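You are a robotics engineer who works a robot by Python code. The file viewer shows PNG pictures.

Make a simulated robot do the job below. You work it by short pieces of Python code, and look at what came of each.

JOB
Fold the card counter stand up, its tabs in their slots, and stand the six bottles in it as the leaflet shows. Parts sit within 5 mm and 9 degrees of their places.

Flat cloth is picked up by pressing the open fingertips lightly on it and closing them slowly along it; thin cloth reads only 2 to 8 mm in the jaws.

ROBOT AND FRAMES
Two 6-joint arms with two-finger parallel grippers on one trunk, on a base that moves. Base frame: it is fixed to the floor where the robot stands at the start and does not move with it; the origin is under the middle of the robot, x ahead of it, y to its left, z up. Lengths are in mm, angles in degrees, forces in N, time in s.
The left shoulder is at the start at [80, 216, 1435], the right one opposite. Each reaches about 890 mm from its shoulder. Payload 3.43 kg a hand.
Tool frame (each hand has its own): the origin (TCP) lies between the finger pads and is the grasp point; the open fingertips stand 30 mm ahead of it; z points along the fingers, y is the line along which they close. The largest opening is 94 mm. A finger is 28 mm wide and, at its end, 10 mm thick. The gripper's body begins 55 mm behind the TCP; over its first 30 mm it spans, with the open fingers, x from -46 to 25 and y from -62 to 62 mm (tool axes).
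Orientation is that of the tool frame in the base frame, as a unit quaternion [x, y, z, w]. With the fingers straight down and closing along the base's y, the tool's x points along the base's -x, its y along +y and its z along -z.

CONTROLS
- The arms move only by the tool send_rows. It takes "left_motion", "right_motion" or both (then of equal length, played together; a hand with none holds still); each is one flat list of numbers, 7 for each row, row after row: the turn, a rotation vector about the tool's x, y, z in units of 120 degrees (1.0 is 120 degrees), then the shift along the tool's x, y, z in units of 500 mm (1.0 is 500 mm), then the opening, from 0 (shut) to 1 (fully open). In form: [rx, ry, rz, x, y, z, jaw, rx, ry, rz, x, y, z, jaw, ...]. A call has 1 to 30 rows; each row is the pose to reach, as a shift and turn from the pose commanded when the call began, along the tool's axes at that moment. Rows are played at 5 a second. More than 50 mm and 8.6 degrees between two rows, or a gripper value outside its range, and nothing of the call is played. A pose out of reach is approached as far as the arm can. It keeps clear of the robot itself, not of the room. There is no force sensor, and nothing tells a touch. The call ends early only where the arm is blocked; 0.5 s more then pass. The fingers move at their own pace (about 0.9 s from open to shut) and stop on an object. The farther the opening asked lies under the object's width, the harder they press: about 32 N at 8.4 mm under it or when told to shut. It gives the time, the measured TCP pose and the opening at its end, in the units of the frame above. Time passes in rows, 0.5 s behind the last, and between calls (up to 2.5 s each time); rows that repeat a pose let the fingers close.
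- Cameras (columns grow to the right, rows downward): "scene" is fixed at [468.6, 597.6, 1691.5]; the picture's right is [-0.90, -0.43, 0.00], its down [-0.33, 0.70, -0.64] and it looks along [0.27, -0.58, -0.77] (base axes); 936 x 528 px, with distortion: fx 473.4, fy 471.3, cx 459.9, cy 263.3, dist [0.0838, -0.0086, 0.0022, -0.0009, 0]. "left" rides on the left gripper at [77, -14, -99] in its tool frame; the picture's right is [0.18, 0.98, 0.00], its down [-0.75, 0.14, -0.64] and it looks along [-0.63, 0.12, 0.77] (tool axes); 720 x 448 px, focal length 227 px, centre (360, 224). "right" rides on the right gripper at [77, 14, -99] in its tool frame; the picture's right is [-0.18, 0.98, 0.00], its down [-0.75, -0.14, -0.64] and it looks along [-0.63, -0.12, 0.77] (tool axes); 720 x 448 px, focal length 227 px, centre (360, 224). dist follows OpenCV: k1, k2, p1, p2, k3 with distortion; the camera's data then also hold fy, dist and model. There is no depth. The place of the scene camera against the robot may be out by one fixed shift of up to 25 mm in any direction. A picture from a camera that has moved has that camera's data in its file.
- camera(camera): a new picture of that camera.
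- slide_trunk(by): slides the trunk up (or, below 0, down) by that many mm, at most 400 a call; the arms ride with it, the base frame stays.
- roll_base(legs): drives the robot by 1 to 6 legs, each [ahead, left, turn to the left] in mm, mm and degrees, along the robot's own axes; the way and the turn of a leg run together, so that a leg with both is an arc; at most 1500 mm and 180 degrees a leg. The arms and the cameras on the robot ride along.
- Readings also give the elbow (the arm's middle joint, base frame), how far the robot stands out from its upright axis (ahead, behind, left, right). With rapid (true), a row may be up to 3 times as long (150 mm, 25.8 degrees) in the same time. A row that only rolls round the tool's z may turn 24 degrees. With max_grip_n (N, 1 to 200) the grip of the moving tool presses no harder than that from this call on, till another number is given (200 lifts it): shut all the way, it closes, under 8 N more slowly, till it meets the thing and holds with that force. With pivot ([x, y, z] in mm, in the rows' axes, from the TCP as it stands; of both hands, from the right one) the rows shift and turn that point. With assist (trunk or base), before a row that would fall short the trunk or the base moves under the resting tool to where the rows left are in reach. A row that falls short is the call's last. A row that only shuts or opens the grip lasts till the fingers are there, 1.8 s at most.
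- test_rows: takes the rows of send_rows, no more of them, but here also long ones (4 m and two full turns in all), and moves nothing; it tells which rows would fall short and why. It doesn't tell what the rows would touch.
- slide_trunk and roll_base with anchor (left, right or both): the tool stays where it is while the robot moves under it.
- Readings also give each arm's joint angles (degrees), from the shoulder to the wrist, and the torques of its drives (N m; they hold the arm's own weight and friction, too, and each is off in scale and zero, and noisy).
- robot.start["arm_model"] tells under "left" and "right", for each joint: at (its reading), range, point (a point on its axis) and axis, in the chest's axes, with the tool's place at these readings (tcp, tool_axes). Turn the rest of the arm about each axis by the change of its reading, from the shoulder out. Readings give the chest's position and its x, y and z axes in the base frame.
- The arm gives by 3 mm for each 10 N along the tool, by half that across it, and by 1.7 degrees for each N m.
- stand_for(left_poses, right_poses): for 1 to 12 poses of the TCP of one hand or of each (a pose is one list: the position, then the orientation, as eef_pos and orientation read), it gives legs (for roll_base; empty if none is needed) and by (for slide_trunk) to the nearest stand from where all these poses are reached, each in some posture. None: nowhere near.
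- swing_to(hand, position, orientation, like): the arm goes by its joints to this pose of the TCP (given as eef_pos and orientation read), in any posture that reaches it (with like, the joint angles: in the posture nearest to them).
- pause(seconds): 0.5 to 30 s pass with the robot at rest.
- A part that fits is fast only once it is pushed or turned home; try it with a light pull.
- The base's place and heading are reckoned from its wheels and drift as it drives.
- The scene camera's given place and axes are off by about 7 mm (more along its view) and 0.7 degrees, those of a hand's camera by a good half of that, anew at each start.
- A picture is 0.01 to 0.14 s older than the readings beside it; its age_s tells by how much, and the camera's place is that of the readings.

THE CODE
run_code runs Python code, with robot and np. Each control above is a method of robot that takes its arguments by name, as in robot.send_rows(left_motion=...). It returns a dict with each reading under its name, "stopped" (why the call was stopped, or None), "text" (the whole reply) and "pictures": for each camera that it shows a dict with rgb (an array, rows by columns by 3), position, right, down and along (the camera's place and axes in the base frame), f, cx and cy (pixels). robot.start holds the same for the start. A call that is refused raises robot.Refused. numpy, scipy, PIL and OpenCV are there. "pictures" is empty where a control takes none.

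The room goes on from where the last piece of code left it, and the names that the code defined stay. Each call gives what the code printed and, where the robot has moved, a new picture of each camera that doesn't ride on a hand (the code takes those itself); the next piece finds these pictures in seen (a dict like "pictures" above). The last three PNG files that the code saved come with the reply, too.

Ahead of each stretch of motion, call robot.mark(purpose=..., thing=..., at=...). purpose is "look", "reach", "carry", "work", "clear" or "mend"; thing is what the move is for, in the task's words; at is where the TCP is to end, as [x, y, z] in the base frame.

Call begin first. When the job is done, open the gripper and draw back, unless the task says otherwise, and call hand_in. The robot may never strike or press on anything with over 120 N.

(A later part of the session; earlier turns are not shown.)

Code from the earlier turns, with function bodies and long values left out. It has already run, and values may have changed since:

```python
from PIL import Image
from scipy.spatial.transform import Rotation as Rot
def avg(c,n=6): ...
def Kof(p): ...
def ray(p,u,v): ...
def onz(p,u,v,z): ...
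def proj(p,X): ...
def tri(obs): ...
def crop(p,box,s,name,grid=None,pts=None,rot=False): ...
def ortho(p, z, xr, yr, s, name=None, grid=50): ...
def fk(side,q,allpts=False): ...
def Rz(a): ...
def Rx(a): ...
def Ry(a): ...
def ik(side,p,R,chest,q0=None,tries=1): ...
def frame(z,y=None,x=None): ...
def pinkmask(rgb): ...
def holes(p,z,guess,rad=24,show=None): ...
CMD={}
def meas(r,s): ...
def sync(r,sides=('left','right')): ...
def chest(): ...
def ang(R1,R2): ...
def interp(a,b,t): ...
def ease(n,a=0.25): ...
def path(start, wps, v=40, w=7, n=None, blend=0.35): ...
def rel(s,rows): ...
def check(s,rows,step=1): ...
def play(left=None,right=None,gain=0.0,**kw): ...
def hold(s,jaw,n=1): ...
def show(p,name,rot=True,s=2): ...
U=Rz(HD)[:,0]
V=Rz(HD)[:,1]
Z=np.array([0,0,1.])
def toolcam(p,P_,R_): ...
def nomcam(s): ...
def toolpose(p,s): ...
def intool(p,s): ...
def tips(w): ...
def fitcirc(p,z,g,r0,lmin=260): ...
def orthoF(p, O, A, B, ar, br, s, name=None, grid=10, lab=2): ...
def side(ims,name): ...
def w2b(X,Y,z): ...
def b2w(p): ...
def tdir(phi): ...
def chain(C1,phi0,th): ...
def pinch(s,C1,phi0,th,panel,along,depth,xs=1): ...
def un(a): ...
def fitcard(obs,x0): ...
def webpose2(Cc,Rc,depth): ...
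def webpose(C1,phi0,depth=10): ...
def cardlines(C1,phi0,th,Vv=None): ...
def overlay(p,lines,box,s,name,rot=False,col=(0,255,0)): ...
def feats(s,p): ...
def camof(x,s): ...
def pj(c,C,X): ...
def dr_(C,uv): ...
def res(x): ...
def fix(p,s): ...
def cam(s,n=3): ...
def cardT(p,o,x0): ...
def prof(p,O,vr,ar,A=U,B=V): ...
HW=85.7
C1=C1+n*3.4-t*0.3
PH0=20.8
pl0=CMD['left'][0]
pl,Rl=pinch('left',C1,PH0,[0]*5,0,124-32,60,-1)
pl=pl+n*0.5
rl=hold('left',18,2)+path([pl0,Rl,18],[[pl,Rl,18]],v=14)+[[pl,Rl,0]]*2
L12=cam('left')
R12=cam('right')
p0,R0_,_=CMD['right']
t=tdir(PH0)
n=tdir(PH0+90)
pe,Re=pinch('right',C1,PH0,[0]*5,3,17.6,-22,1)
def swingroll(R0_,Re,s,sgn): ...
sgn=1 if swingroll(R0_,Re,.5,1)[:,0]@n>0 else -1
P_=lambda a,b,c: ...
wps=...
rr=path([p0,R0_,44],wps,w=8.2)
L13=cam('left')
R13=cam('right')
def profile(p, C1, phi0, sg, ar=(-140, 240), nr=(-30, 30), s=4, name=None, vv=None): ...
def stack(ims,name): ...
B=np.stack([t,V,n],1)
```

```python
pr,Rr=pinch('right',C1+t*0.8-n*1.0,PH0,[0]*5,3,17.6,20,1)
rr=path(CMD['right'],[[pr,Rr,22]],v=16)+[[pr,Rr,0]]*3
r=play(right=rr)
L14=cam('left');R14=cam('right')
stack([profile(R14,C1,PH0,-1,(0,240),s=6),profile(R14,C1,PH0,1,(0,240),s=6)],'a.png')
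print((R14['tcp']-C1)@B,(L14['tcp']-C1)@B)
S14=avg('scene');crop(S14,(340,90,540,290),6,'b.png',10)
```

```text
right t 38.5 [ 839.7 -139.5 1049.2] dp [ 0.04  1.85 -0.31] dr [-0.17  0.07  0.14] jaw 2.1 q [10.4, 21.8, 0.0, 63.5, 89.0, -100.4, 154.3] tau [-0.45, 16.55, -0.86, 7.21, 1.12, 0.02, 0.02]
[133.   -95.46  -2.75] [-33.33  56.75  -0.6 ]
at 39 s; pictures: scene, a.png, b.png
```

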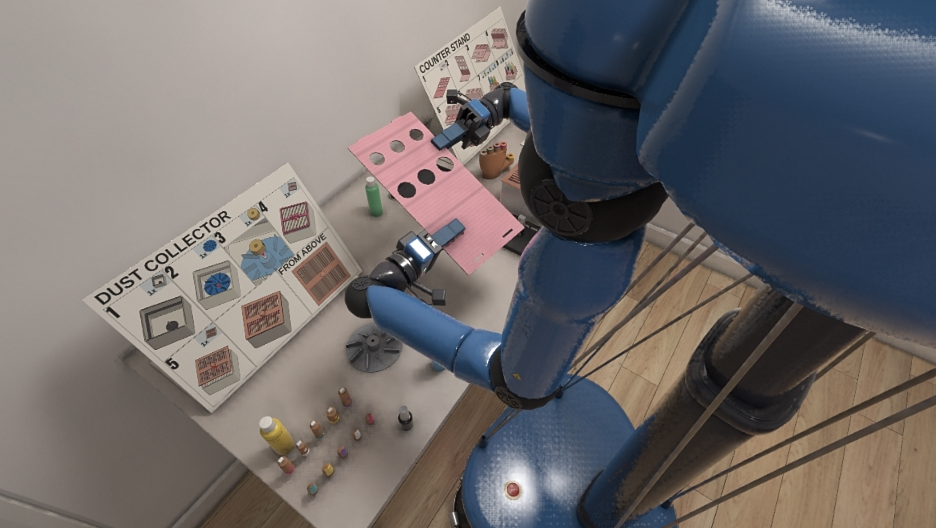

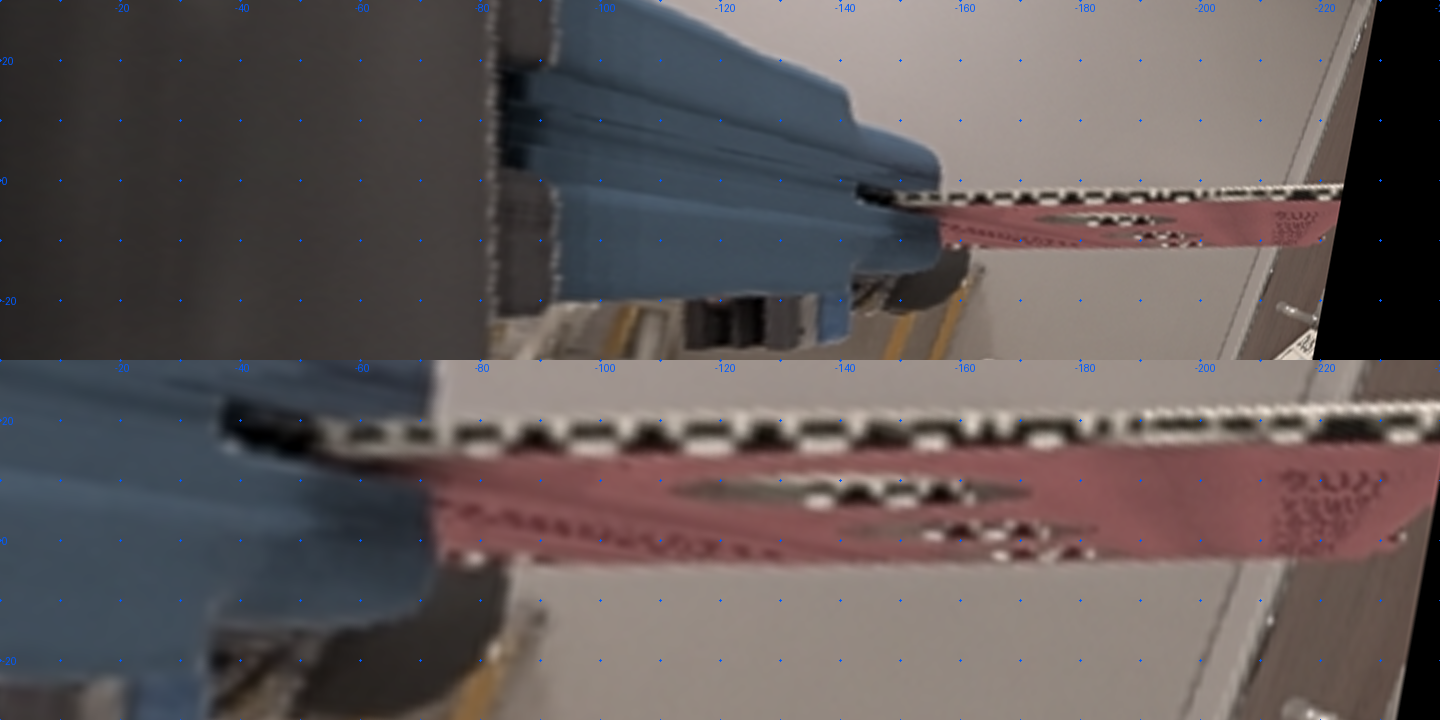

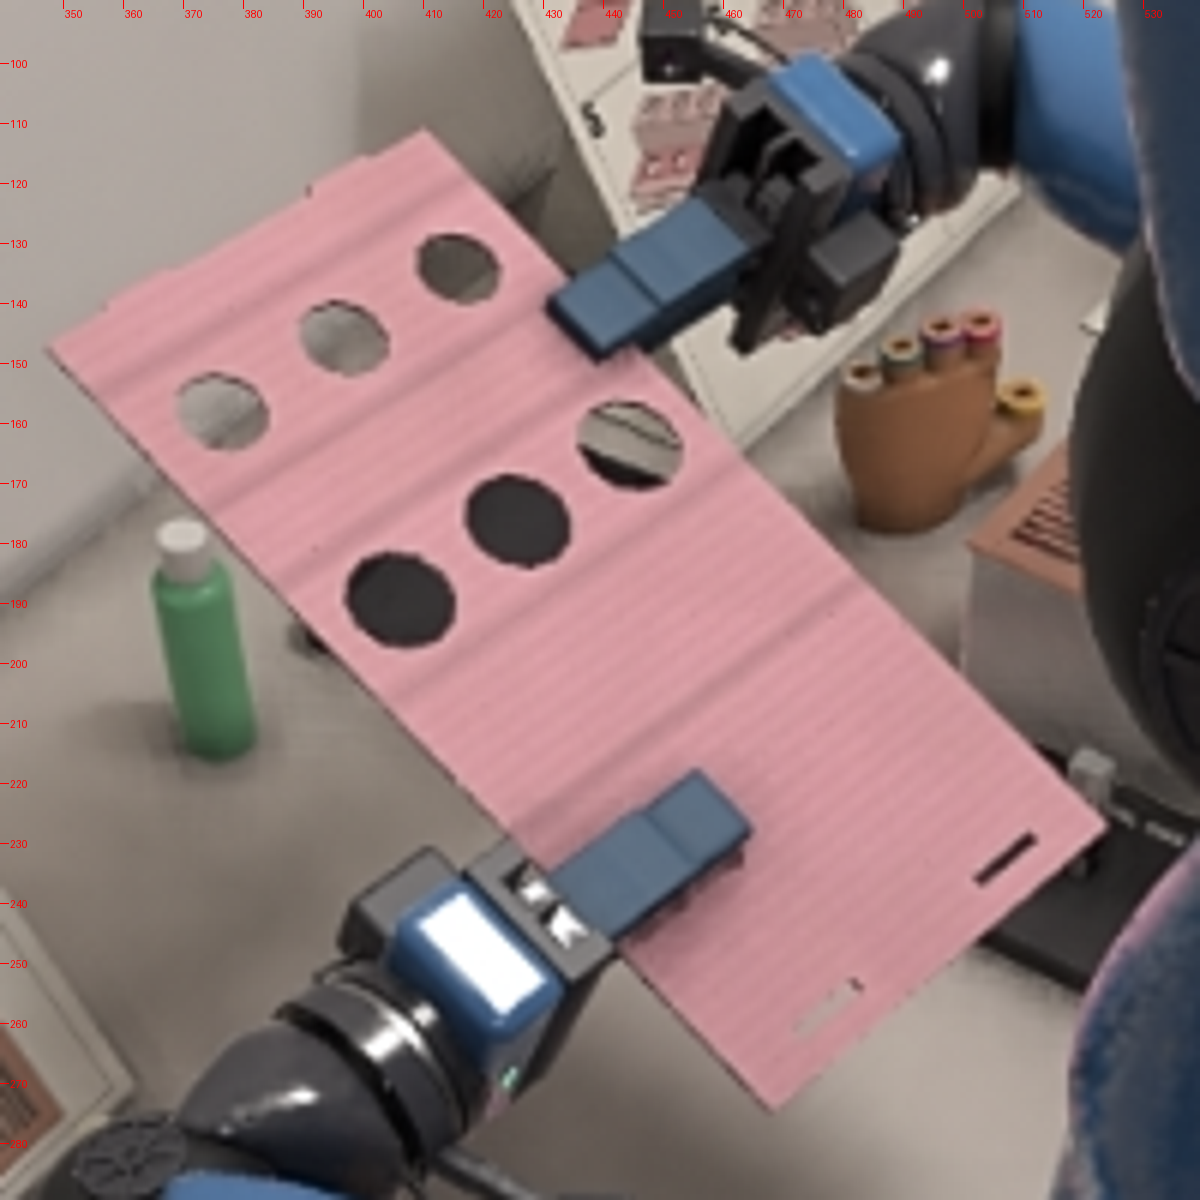

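```python
def pframe(C1,phi0,th,k):
    pts,phi=chain(C1,phi0,th); return pts[k],np.stack([tdir(phi[k]),V,tdir(phi[k]+90)],1)
GRIP={}
def setgrip(s,C1,phi0,th,k):
    o,F=pframe(C1,phi0,th,k); GRIP[s]=(k,F.T@(CMD[s][0]-o),F.T@CMD[s][1])
def gpose(s,C1,phi0,th):
    k,p,R=GRIP[s]; o,F=pframe(C1,phi0,th,k); return [o+F@p,F@R,0]
def foldrows(states,rate=7):
    # states: list of [phi0,th1..th5]
    A=np.array(states,float); d=np.diff(A,axis=0); k=GRIP['right'][0]
    L=np.maximum.reduce([np.abs(d[:,:k+1].sum(1)),np.abs(d[:,0]),np.abs(d[:,1:]).max(1)])/rate; C=np.r_[0,np.cumsum(L)]
    a=min(.3,1.5/C[-1]); N=int(np.ceil(C[-1]*ease(10,a)[1])); ss=ease(N,a)[0]*C[-1]
    X=np.stack([np.interp(ss,C,A[:,i]) for i in range(6)],1)
    return [gpose('left',C1,x[0],x[1:]) for x in X],[gpose('right',C1,x[0],x[1:]) for x in X]
C1=C1+t*1.3-n*0.3
setgrip('left',C1,PH0,[0]*5,0); setgrip('right',C1,PH0,[0]*5,3); print(GRIP)
ST=[0,92,7,4,0,0]
rl,rr=foldrows([[PH0,0,0,0,0,0],[15,22,4,3,0,0],ST],rate=6)
check('left',rl);check('right',rr)
robot.mark(purpose='work',thing='card counter stand',at=list(rr[-1][0]))
r=play(left=rl,right=rr)
L15=cam('left');R15=cam('right');S15=avg('scene',3)
full=(0,0,720,448)
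overlay(L15,cardlines(C1,ST[0],ST[1:]),full,2,'a.png',True);overlay(R15,cardlines(C1,ST[0],ST[1:]),full,2,'b.png',True);crop(S15,(340,60,560,290),5,'c.png',10)
```

```text
{'left': (0, array([90.69, 55.7 ,  0.8 ]), array([[-1.,  0.,  0.],
       [ 0., -0., -1.],
       [-0., -1.,  0.]])), 'right': (3, array([ 17.1, -95.7,  -0.7]), array([[ 1.,  0., -0.],
       [-0., -0.,  1.],
       [ 0., -1., -0.]]))}
left n 18 err 0.0 jump 2 min [  8.  -5.   0.  86.  89. -98. -28.] max [  8.  -4.   0.  89.  89. -98.  -5.] end [  8.  -5.   0.  89.  89. -98.  -5.]
right n 18 err 0.0 jump 4 min [  11.   -0.    0.   65.   89. -104.   95.] max [  15.   21.    0.  108.   95. -100.  154.] end [  15.   -0.    0.  108.   95. -104.   95.]
left t 42.6 [ 733.4   47.6 1002.5] dp [-0.92 -2.15 -1.52] dr [-0.15  0.1  -0.29] jaw 6.5 q [7.4, -4.3, 0.0, 88.7, 89.3, -97.8, -5.7] tau [-0.54, 6.67, 0.02, 6.79, 1.07, 0.1, 0.24]
right t 42.6 [ 709.3 -100.5 1134.1] dp [ 1.13  0.14 -0.33] dr [-0.27 -0.02 -0.25] jaw 2.1 q [14.5, -0.5, 0.0, 108.4, 94.2, -103.5, 95.4] tau [-1.42, 9.63, -0.94, 7.42, 1.34, 0.39, 0.04]
at 43 s; pictures: scene, a.png, b.png, c.png
```

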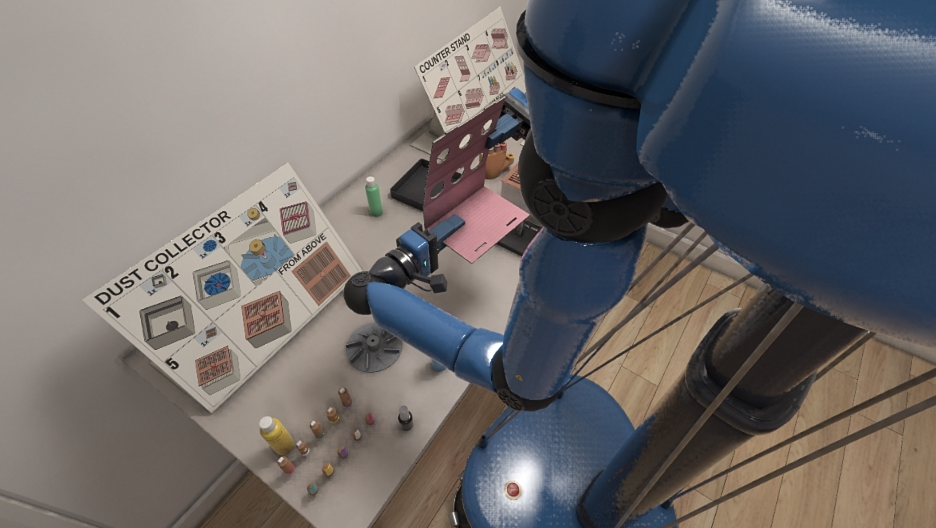

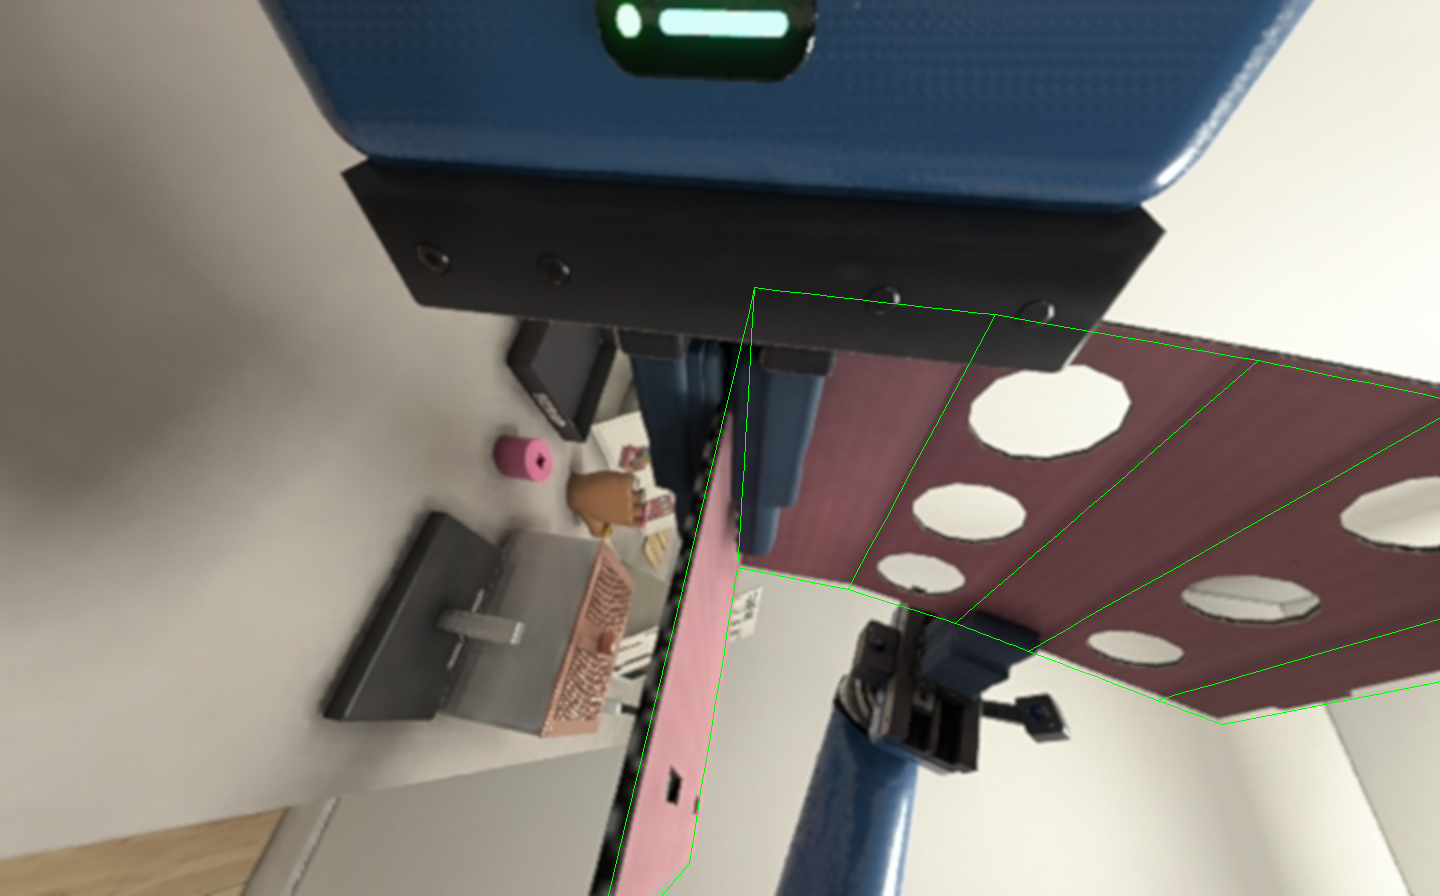

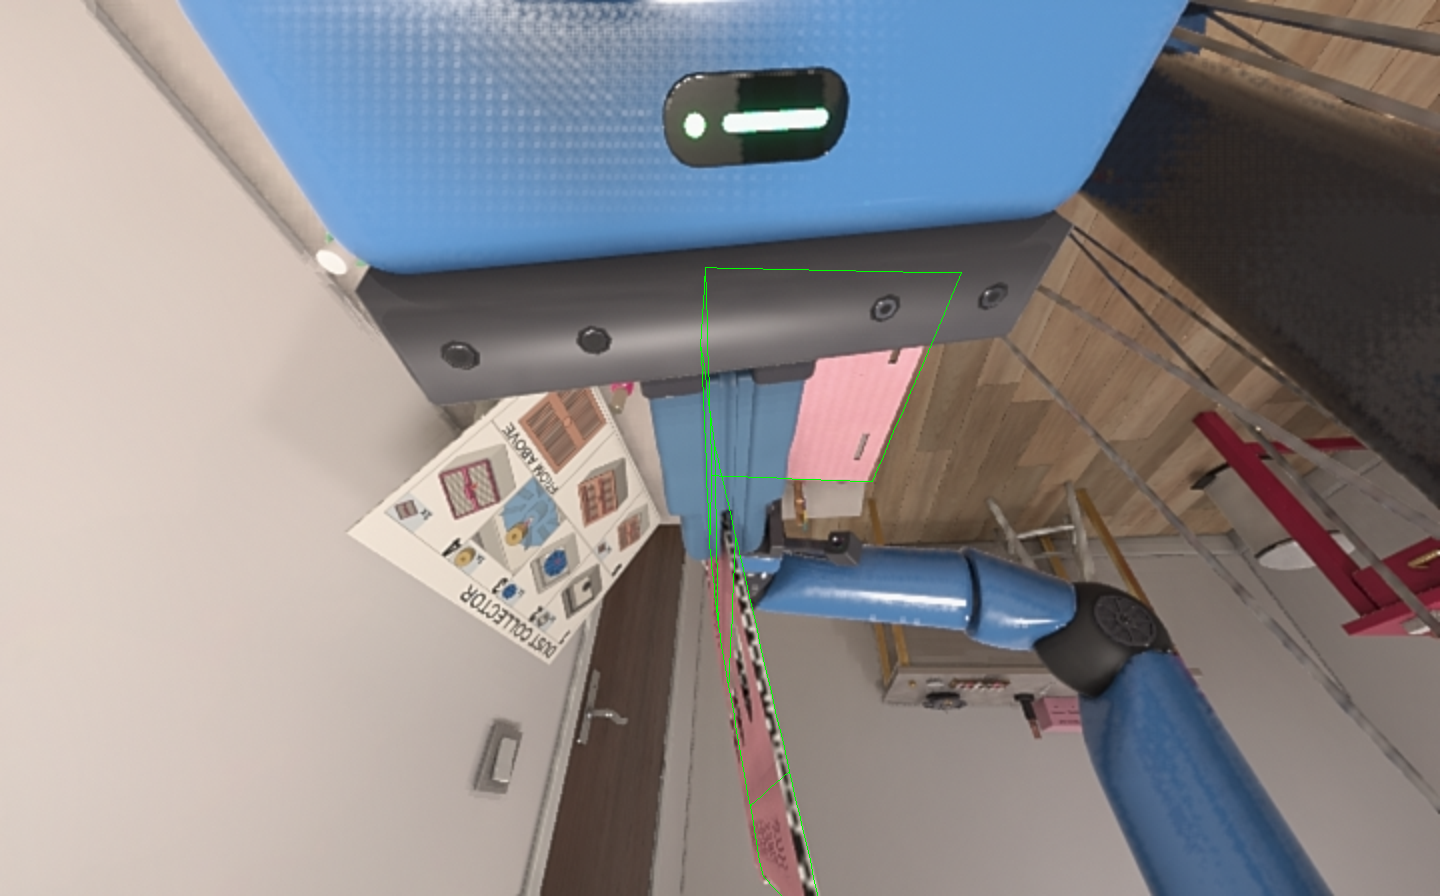

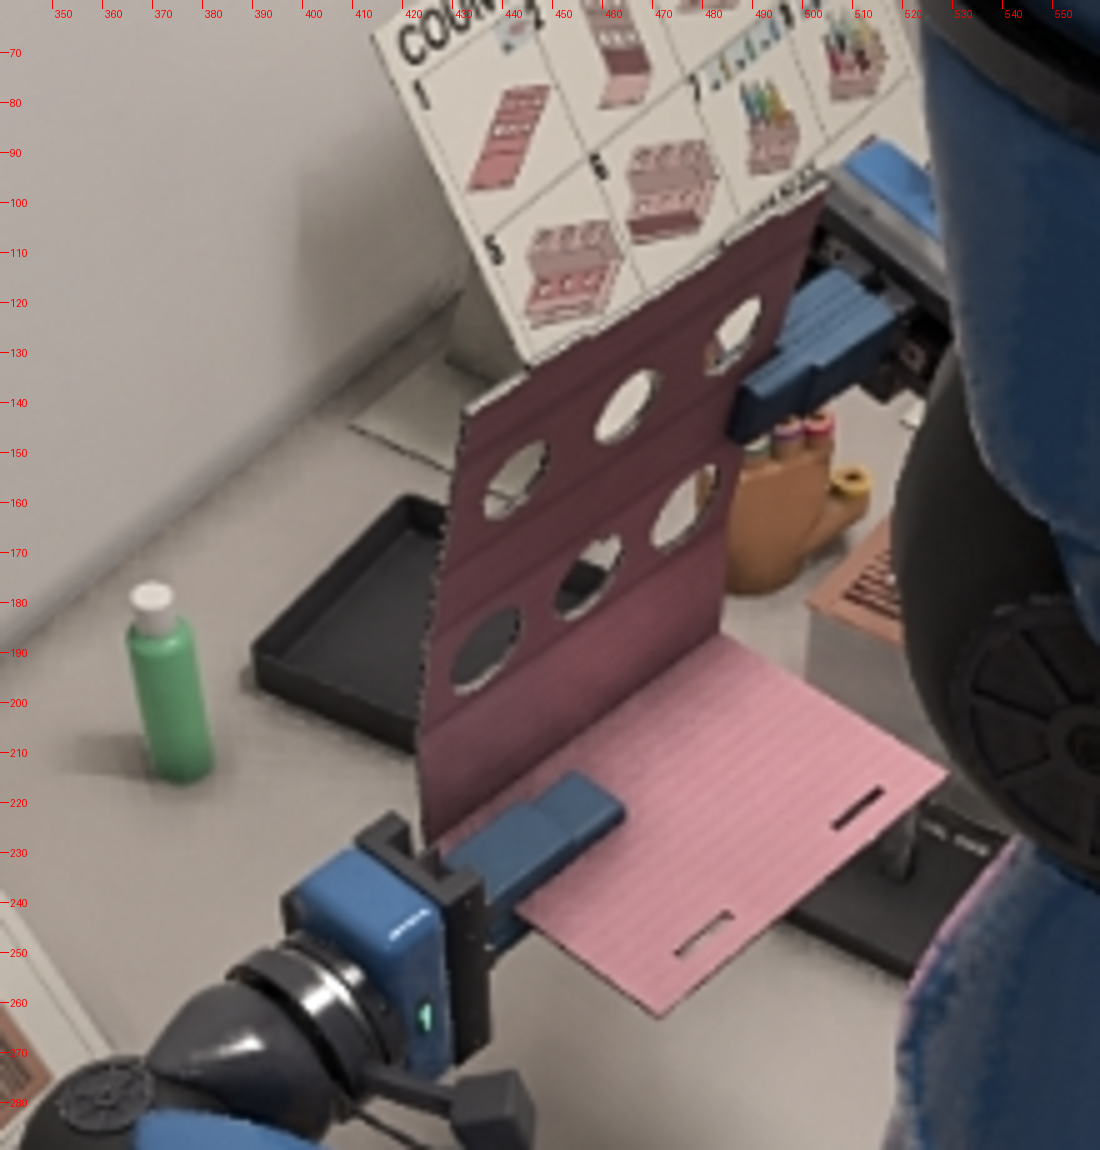

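```python
r=play(right=hold('right',70,1))
L16=cam('left');R16=cam('right');S16=avg('scene',3)
overlay(L16,cardlines(C1,ST[0],ST[1:]),full,2,'a.png',True);overlay(R16,cardlines(C1,ST[0],ST[1:]),full,2,'b.png',True)
side([profile(L15,C1,0,-1,(-130,100),(-20,240),3),profile(L16,C1,0,-1,(-130,100),(-20,240),3)],'c.png')
```

```text
right t 43.9 [ 709.3  -99.5 1134. ] dp [ 1.13  1.14 -0.43] dr [0.05 0.04 0.01] jaw 70.8 q [14.4, -0.5, 0.0, 108.3, 94.5, -103.4, 95.4] tau [-0.62, 8.91, -1.03, 7.01, 1.18, 0.36, 0.04]
at 44 s; pictures: scene, a.png, b.png, c.png
```

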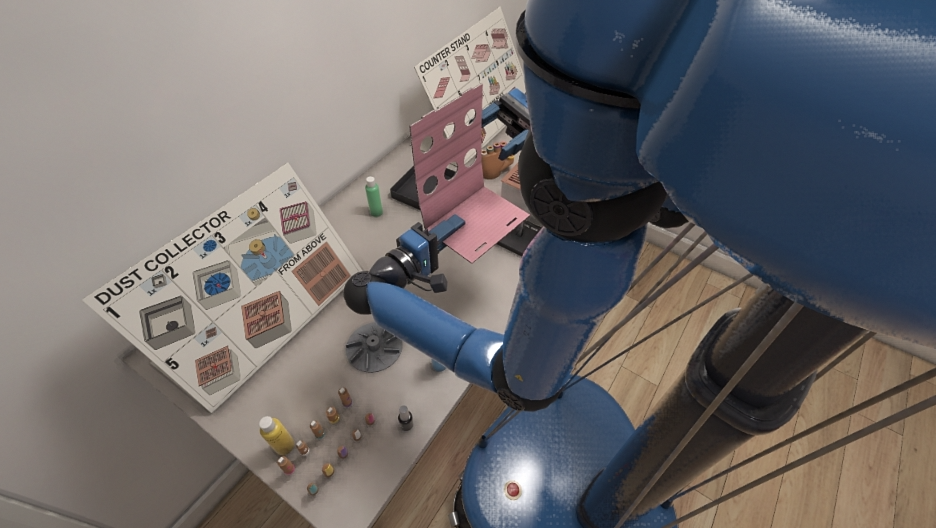

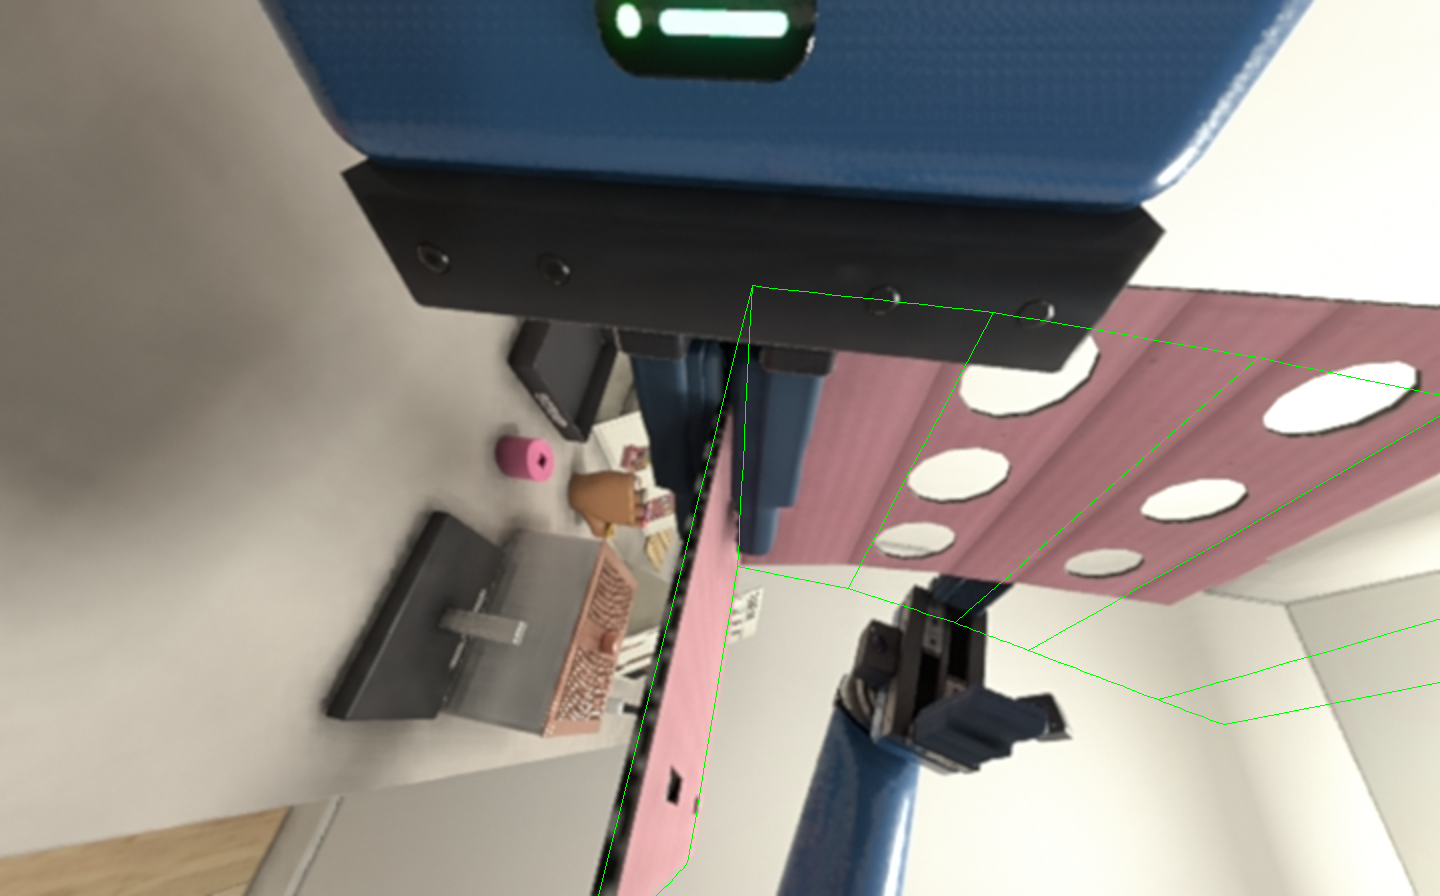

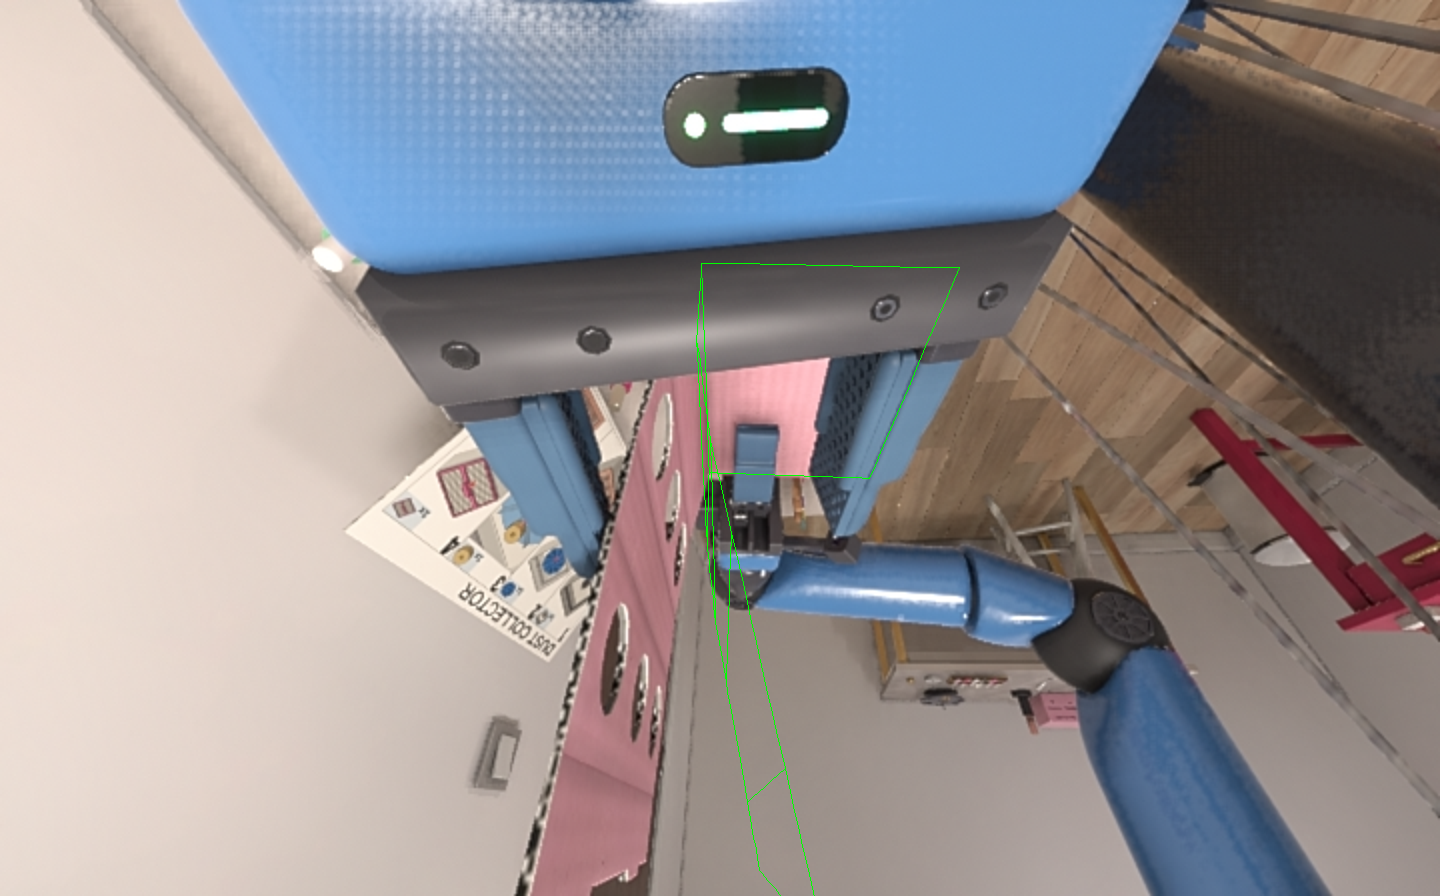

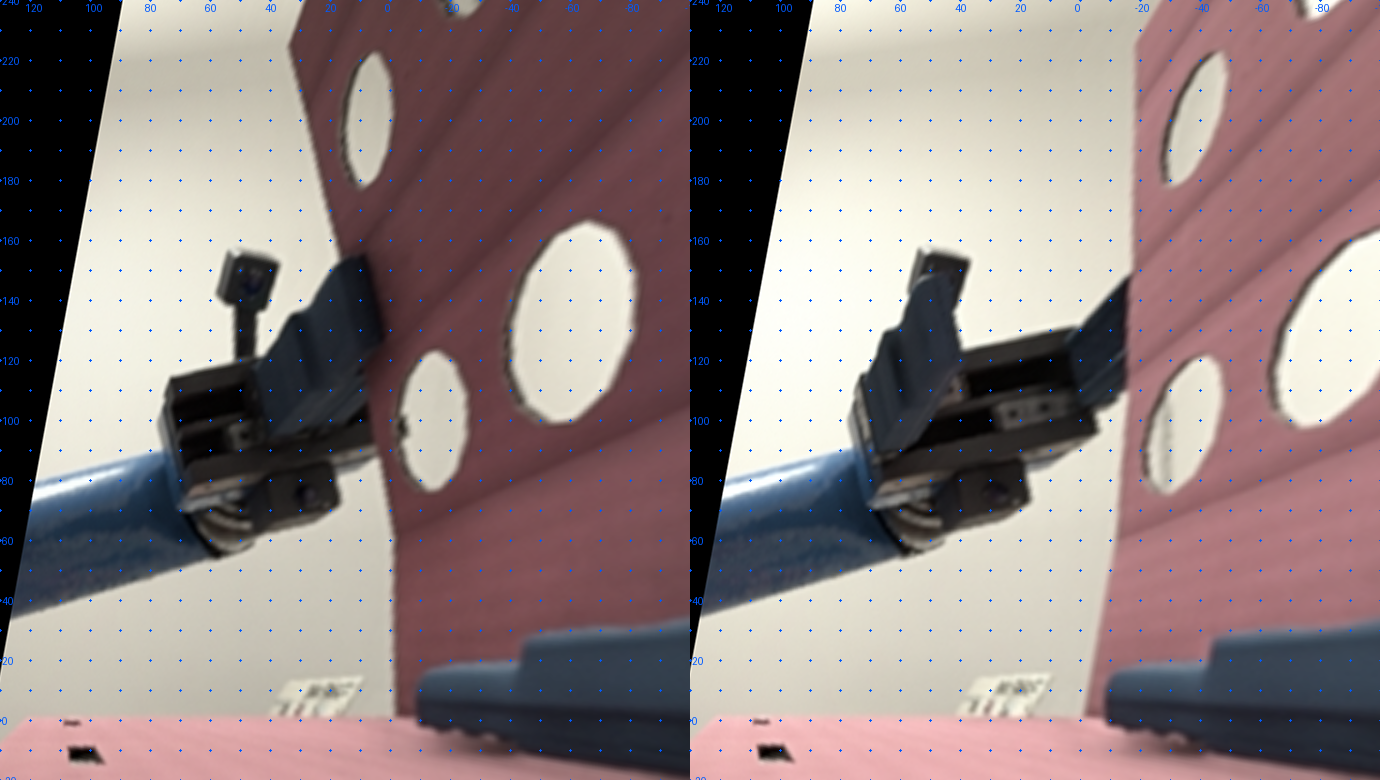

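```python
side([profile(R16,C1,0,-1,(-30,50),(60,240),6),profile(R16,C1,0,1,(-30,50),(0,240),5)],'a.png')
g=dict(R16); g['rgb']=(255*(R16['rgb']/255.)**0.7).astype(np.uint8)
crop(g,(385,110,485,265),8,'b.png',5,pts=proj(R16,R16['tcp']+np.array(tips(70.8))@R16['tR'].T))
print((R16['tcp']+np.array(tips(70.8))@R16['tR'].T-C1)@np.stack([U,V,Z],1))
```

```text
[[ 17.65 -65.2  152.56]
 [ 27.4  -65.22 154.79]
 [-51.37 -65.03 136.79]
 [-61.12 -65.01 134.56]
 [ 23.89 -65.14 125.27]
 [ 33.64 -65.17 127.49]
 [-45.13 -64.98 109.49]
 [-54.88 -64.96 107.26]]
at 44 s; pictures: a.png, b.png
```

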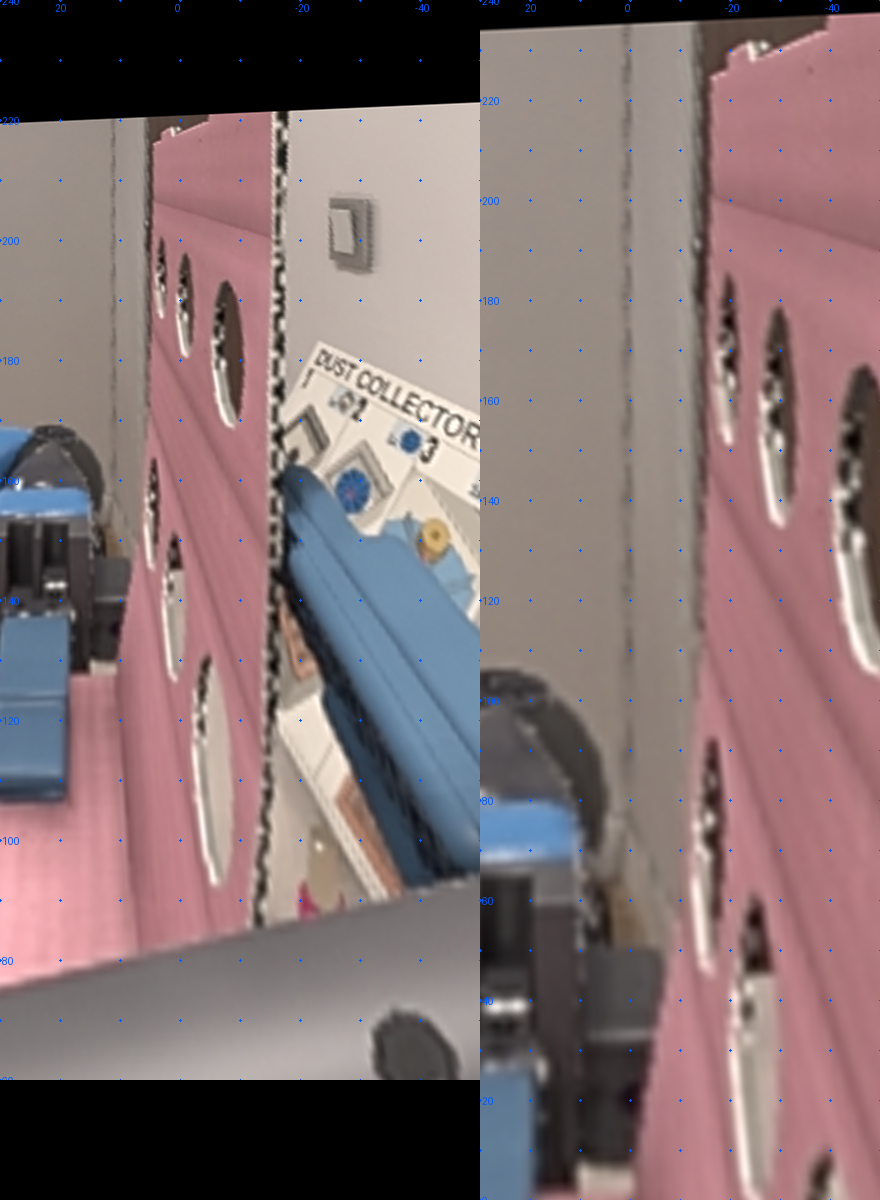

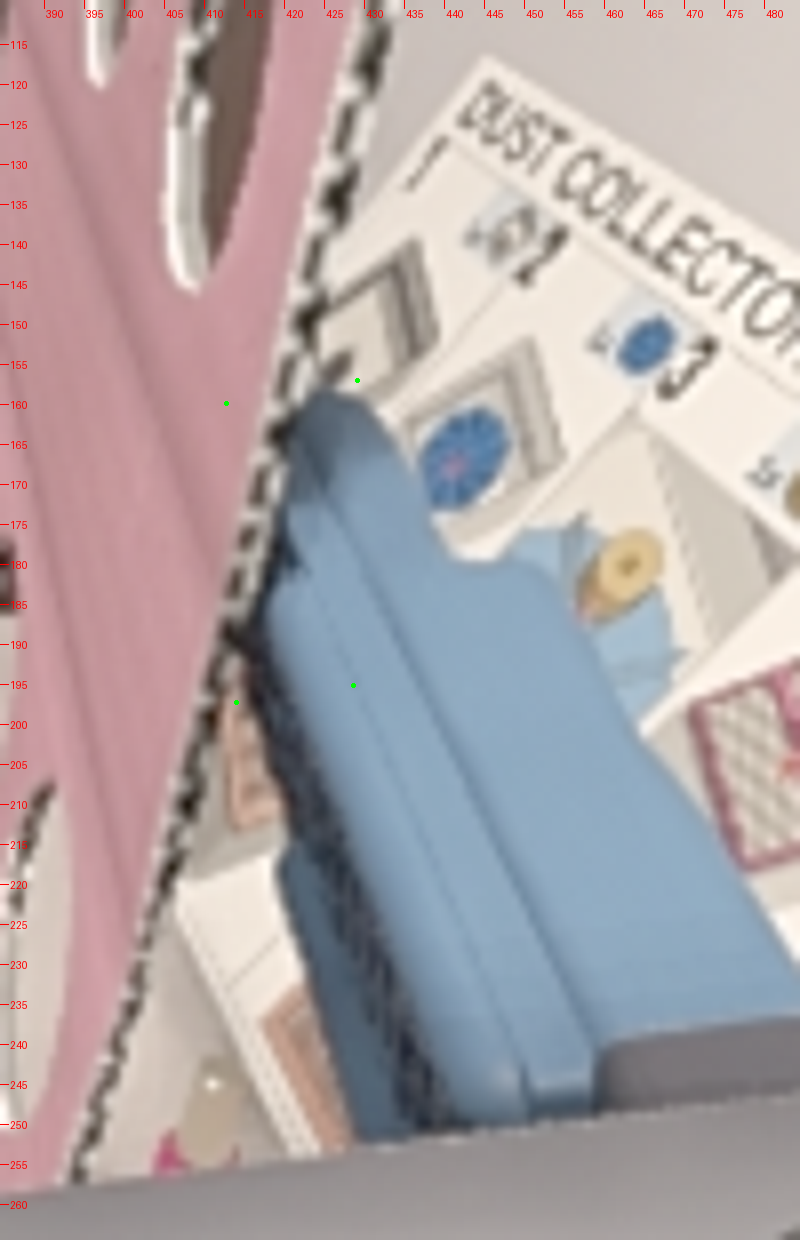

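```python
r=play(right=hold('right',94,1))
L17=cam('left');R17=cam('right')
side([profile(R17,C1,0,-1,(-30,50),(60,240),5),profile(R17,C1,0,1,(-30,50),(0,240),4),profile(L17,C1,0,-1,(-40,60),(0,240),4)],'a.png')
print((R17['tcp']+np.array(tips(94))@R17['tR'].T-C1)@np.stack([U,V,Z],1))
```

```text
right t 44.7 [ 709.5  -99.6 1133.9] dp [ 1.33  1.04 -0.53] dr [-0.33  0.04 -0.21] jaw 93.4 q [14.4, -0.4, 0.0, 108.5, 94.1, -103.5, 95.3] tau [-0.38, 9.33, -1.04, 6.99, 1.2, 0.42, 0.02]
[[ 28.38 -64.91 154.93]
 [ 38.12 -64.91 157.21]
 [-63.15 -64.91 133.57]
 [-72.89 -64.91 131.29]
 [ 34.75 -65.03 127.67]
 [ 44.49 -65.03 129.94]
 [-56.79 -65.03 106.3 ]
 [-66.53 -65.03 104.03]]
at 45 s; pictures: scene, a.png
```

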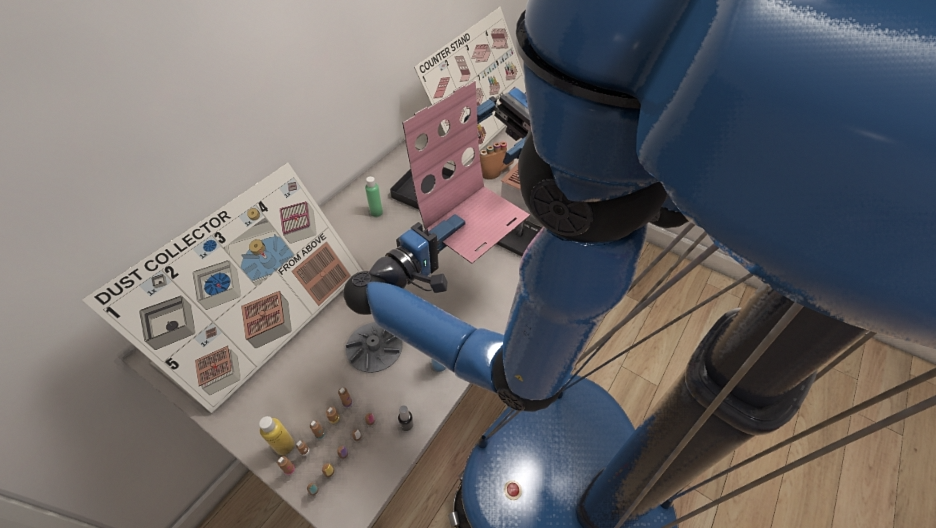

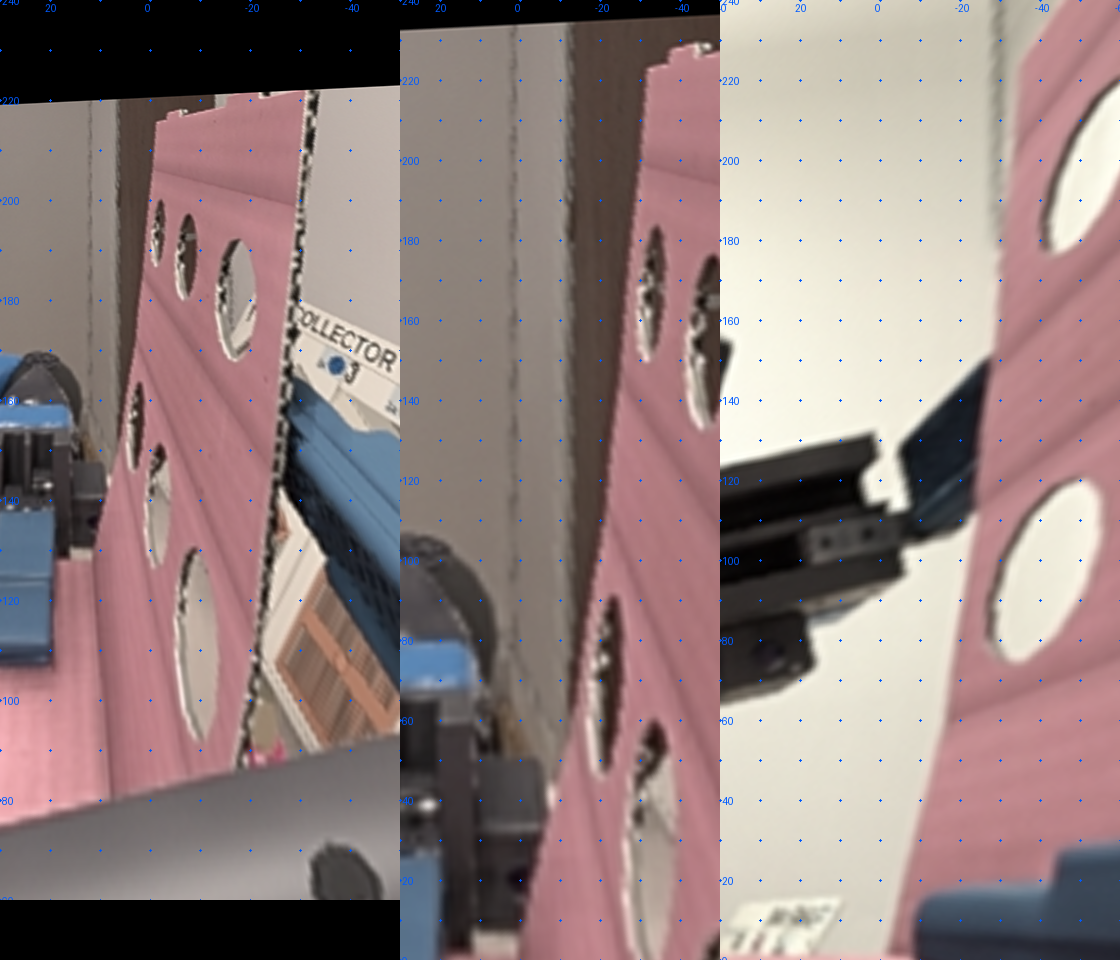

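```python
r=play(right=hold('right',0,1))
S2=[0,122,10,3,0,0]
rl,rr=foldrows([ST,S2],rate=6)
check('right',rr)
r=play(right=rr)
L18=cam('left');R18=cam('right')
print(r['left_joint torques'])
overlay(L18,cardlines(C1,S2[0],S2[1:]),full,2,'a.png',True)
profile(L18,C1,0,-1,(-140,40),(-20,200),4,'b.png')
```

```text
right t 46.5 [ 709.   -99.9 1134.5] dp [0.83 0.74 0.07] dr [-0.23 -0.09 -0.19] jaw 1.9 q [14.5, -0.5, 0.0, 108.6, 94.2, -103.5, 95.5] tau [-0.15, 8.26, -0.82, 6.89, 1.11, 0.4, -0.01]
right n 8 err 0.0 jump 7 min [  15.  -11.    0.  109.   94. -107.   59.] max [  18.   -1.    0.  114.   95. -104.   94.] end [  18.  -11.    0.  114.   94. -107.   59.]
right t 48.6 [ 645.1  -80.  1107.7] dp [0.34 1.01 0.01] dr [-0.08  0.18 -0.27] jaw 1.9 q [17.9, -11.4, 0.0, 114.4, 94.0, -107.0, 58.7] tau [-1.24, 4.57, -1.24, 7.27, 1.37, 0.02, 0.03]
[0.32, 7.76, -0.19, 6.51, 1.43, -0.02, 0.22]
at 49 s; pictures: scene, a.png, b.png
```

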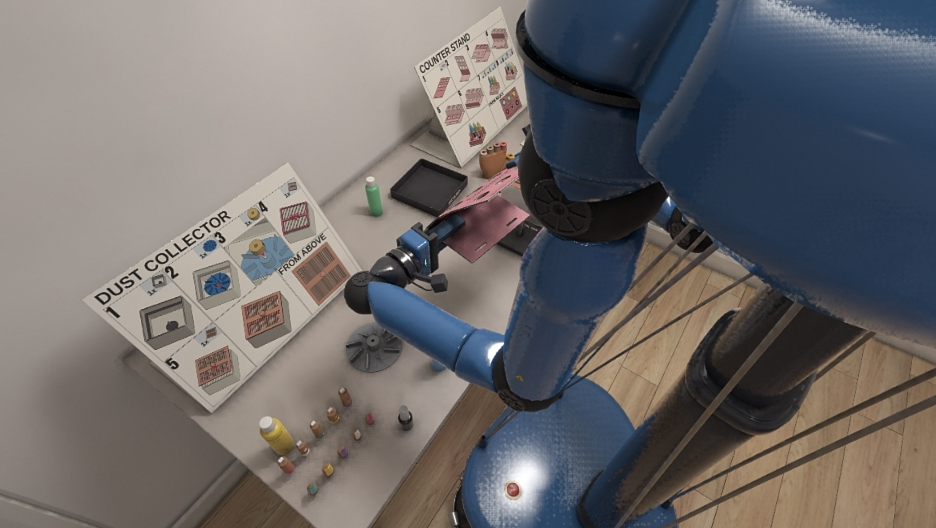

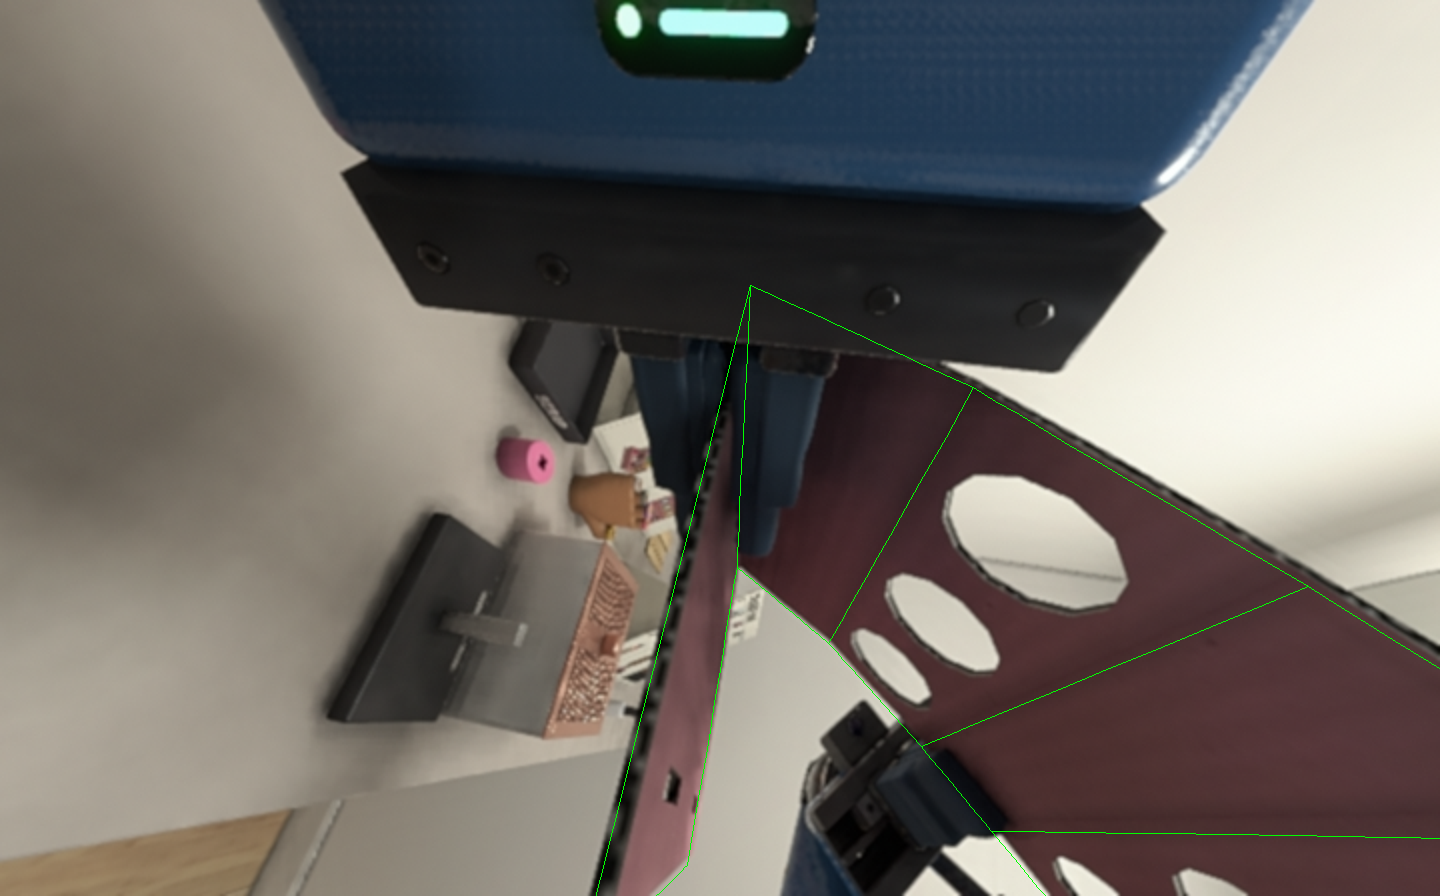

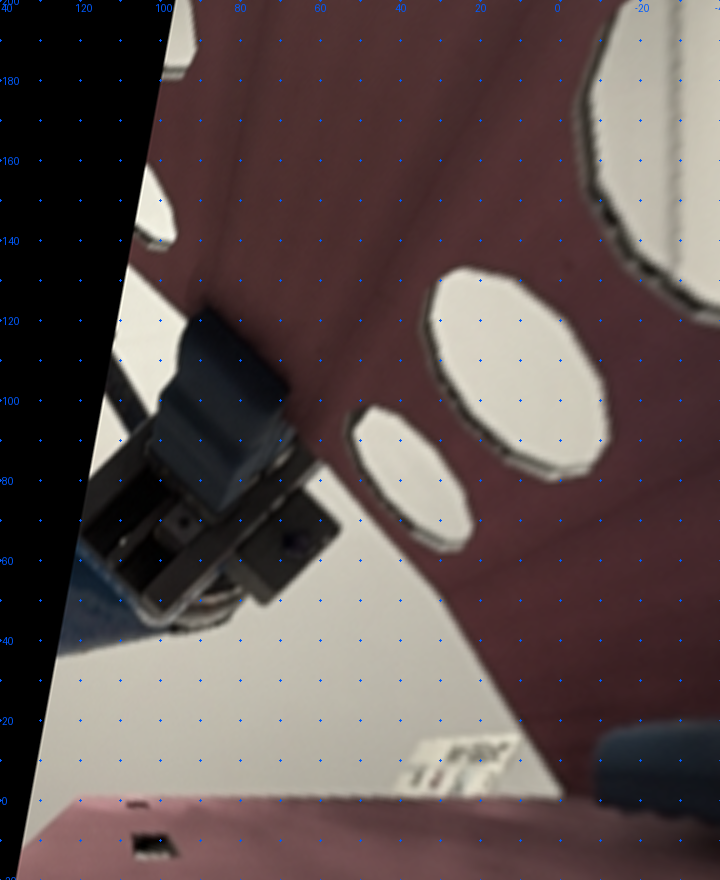

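```python
ST=[0,91,9,2,0,0]
rl,rr=foldrows([S2,ST],rate=7)
r=play(right=rr)
r=play(right=hold('right',94,1))
L19=cam('left');R19=cam('right')
side([profile(R19,C1,0,-1,(-50,50),(60,240),5),profile(R19,C1,0,1,(-50,50),(0,240),4),profile(L19,C1,0,-1,(-50,60),(0,240),4)],'a.png')
print((R19['tcp']+np.array(tips(94))@R19['tR'].T-C1)@np.stack([U,V,Z],1))
```

```text
right t 50.2 [ 708.8 -100.  1135.4] dp [0.24 0.76 1.05] dr [-0.07 -0.07  0.18] jaw 1.9 q [14.4, -0.4, 0.0, 108.3, 94.5, -103.7, 96.3] tau [-0.54, 7.62, -1.03, 6.94, 0.73, 0.55, 0.0]
right t 51.4 [ 708.8  -99.  1134.4] dp [0.24 1.76 0.05] dr [-0.09 -0.   -0.1 ] jaw 93.9 q [14.4, -0.5, 0.0, 108.4, 94.4, -103.6, 96.4] tau [-0.64, 8.85, -0.77, 6.86, 1.13, 0.48, 0.04]
[[ 29.1  -65.77 154.33]
 [ 38.88 -65.75 156.4 ]
 [-62.86 -66.   134.86]
 [-72.64 -66.02 132.79]
 [ 34.9  -65.82 126.94]
 [ 44.68 -65.8  129.01]
 [-57.06 -66.05 107.47]
 [-66.84 -66.07 105.4 ]]
at 51 s; pictures: scene, a.png
```

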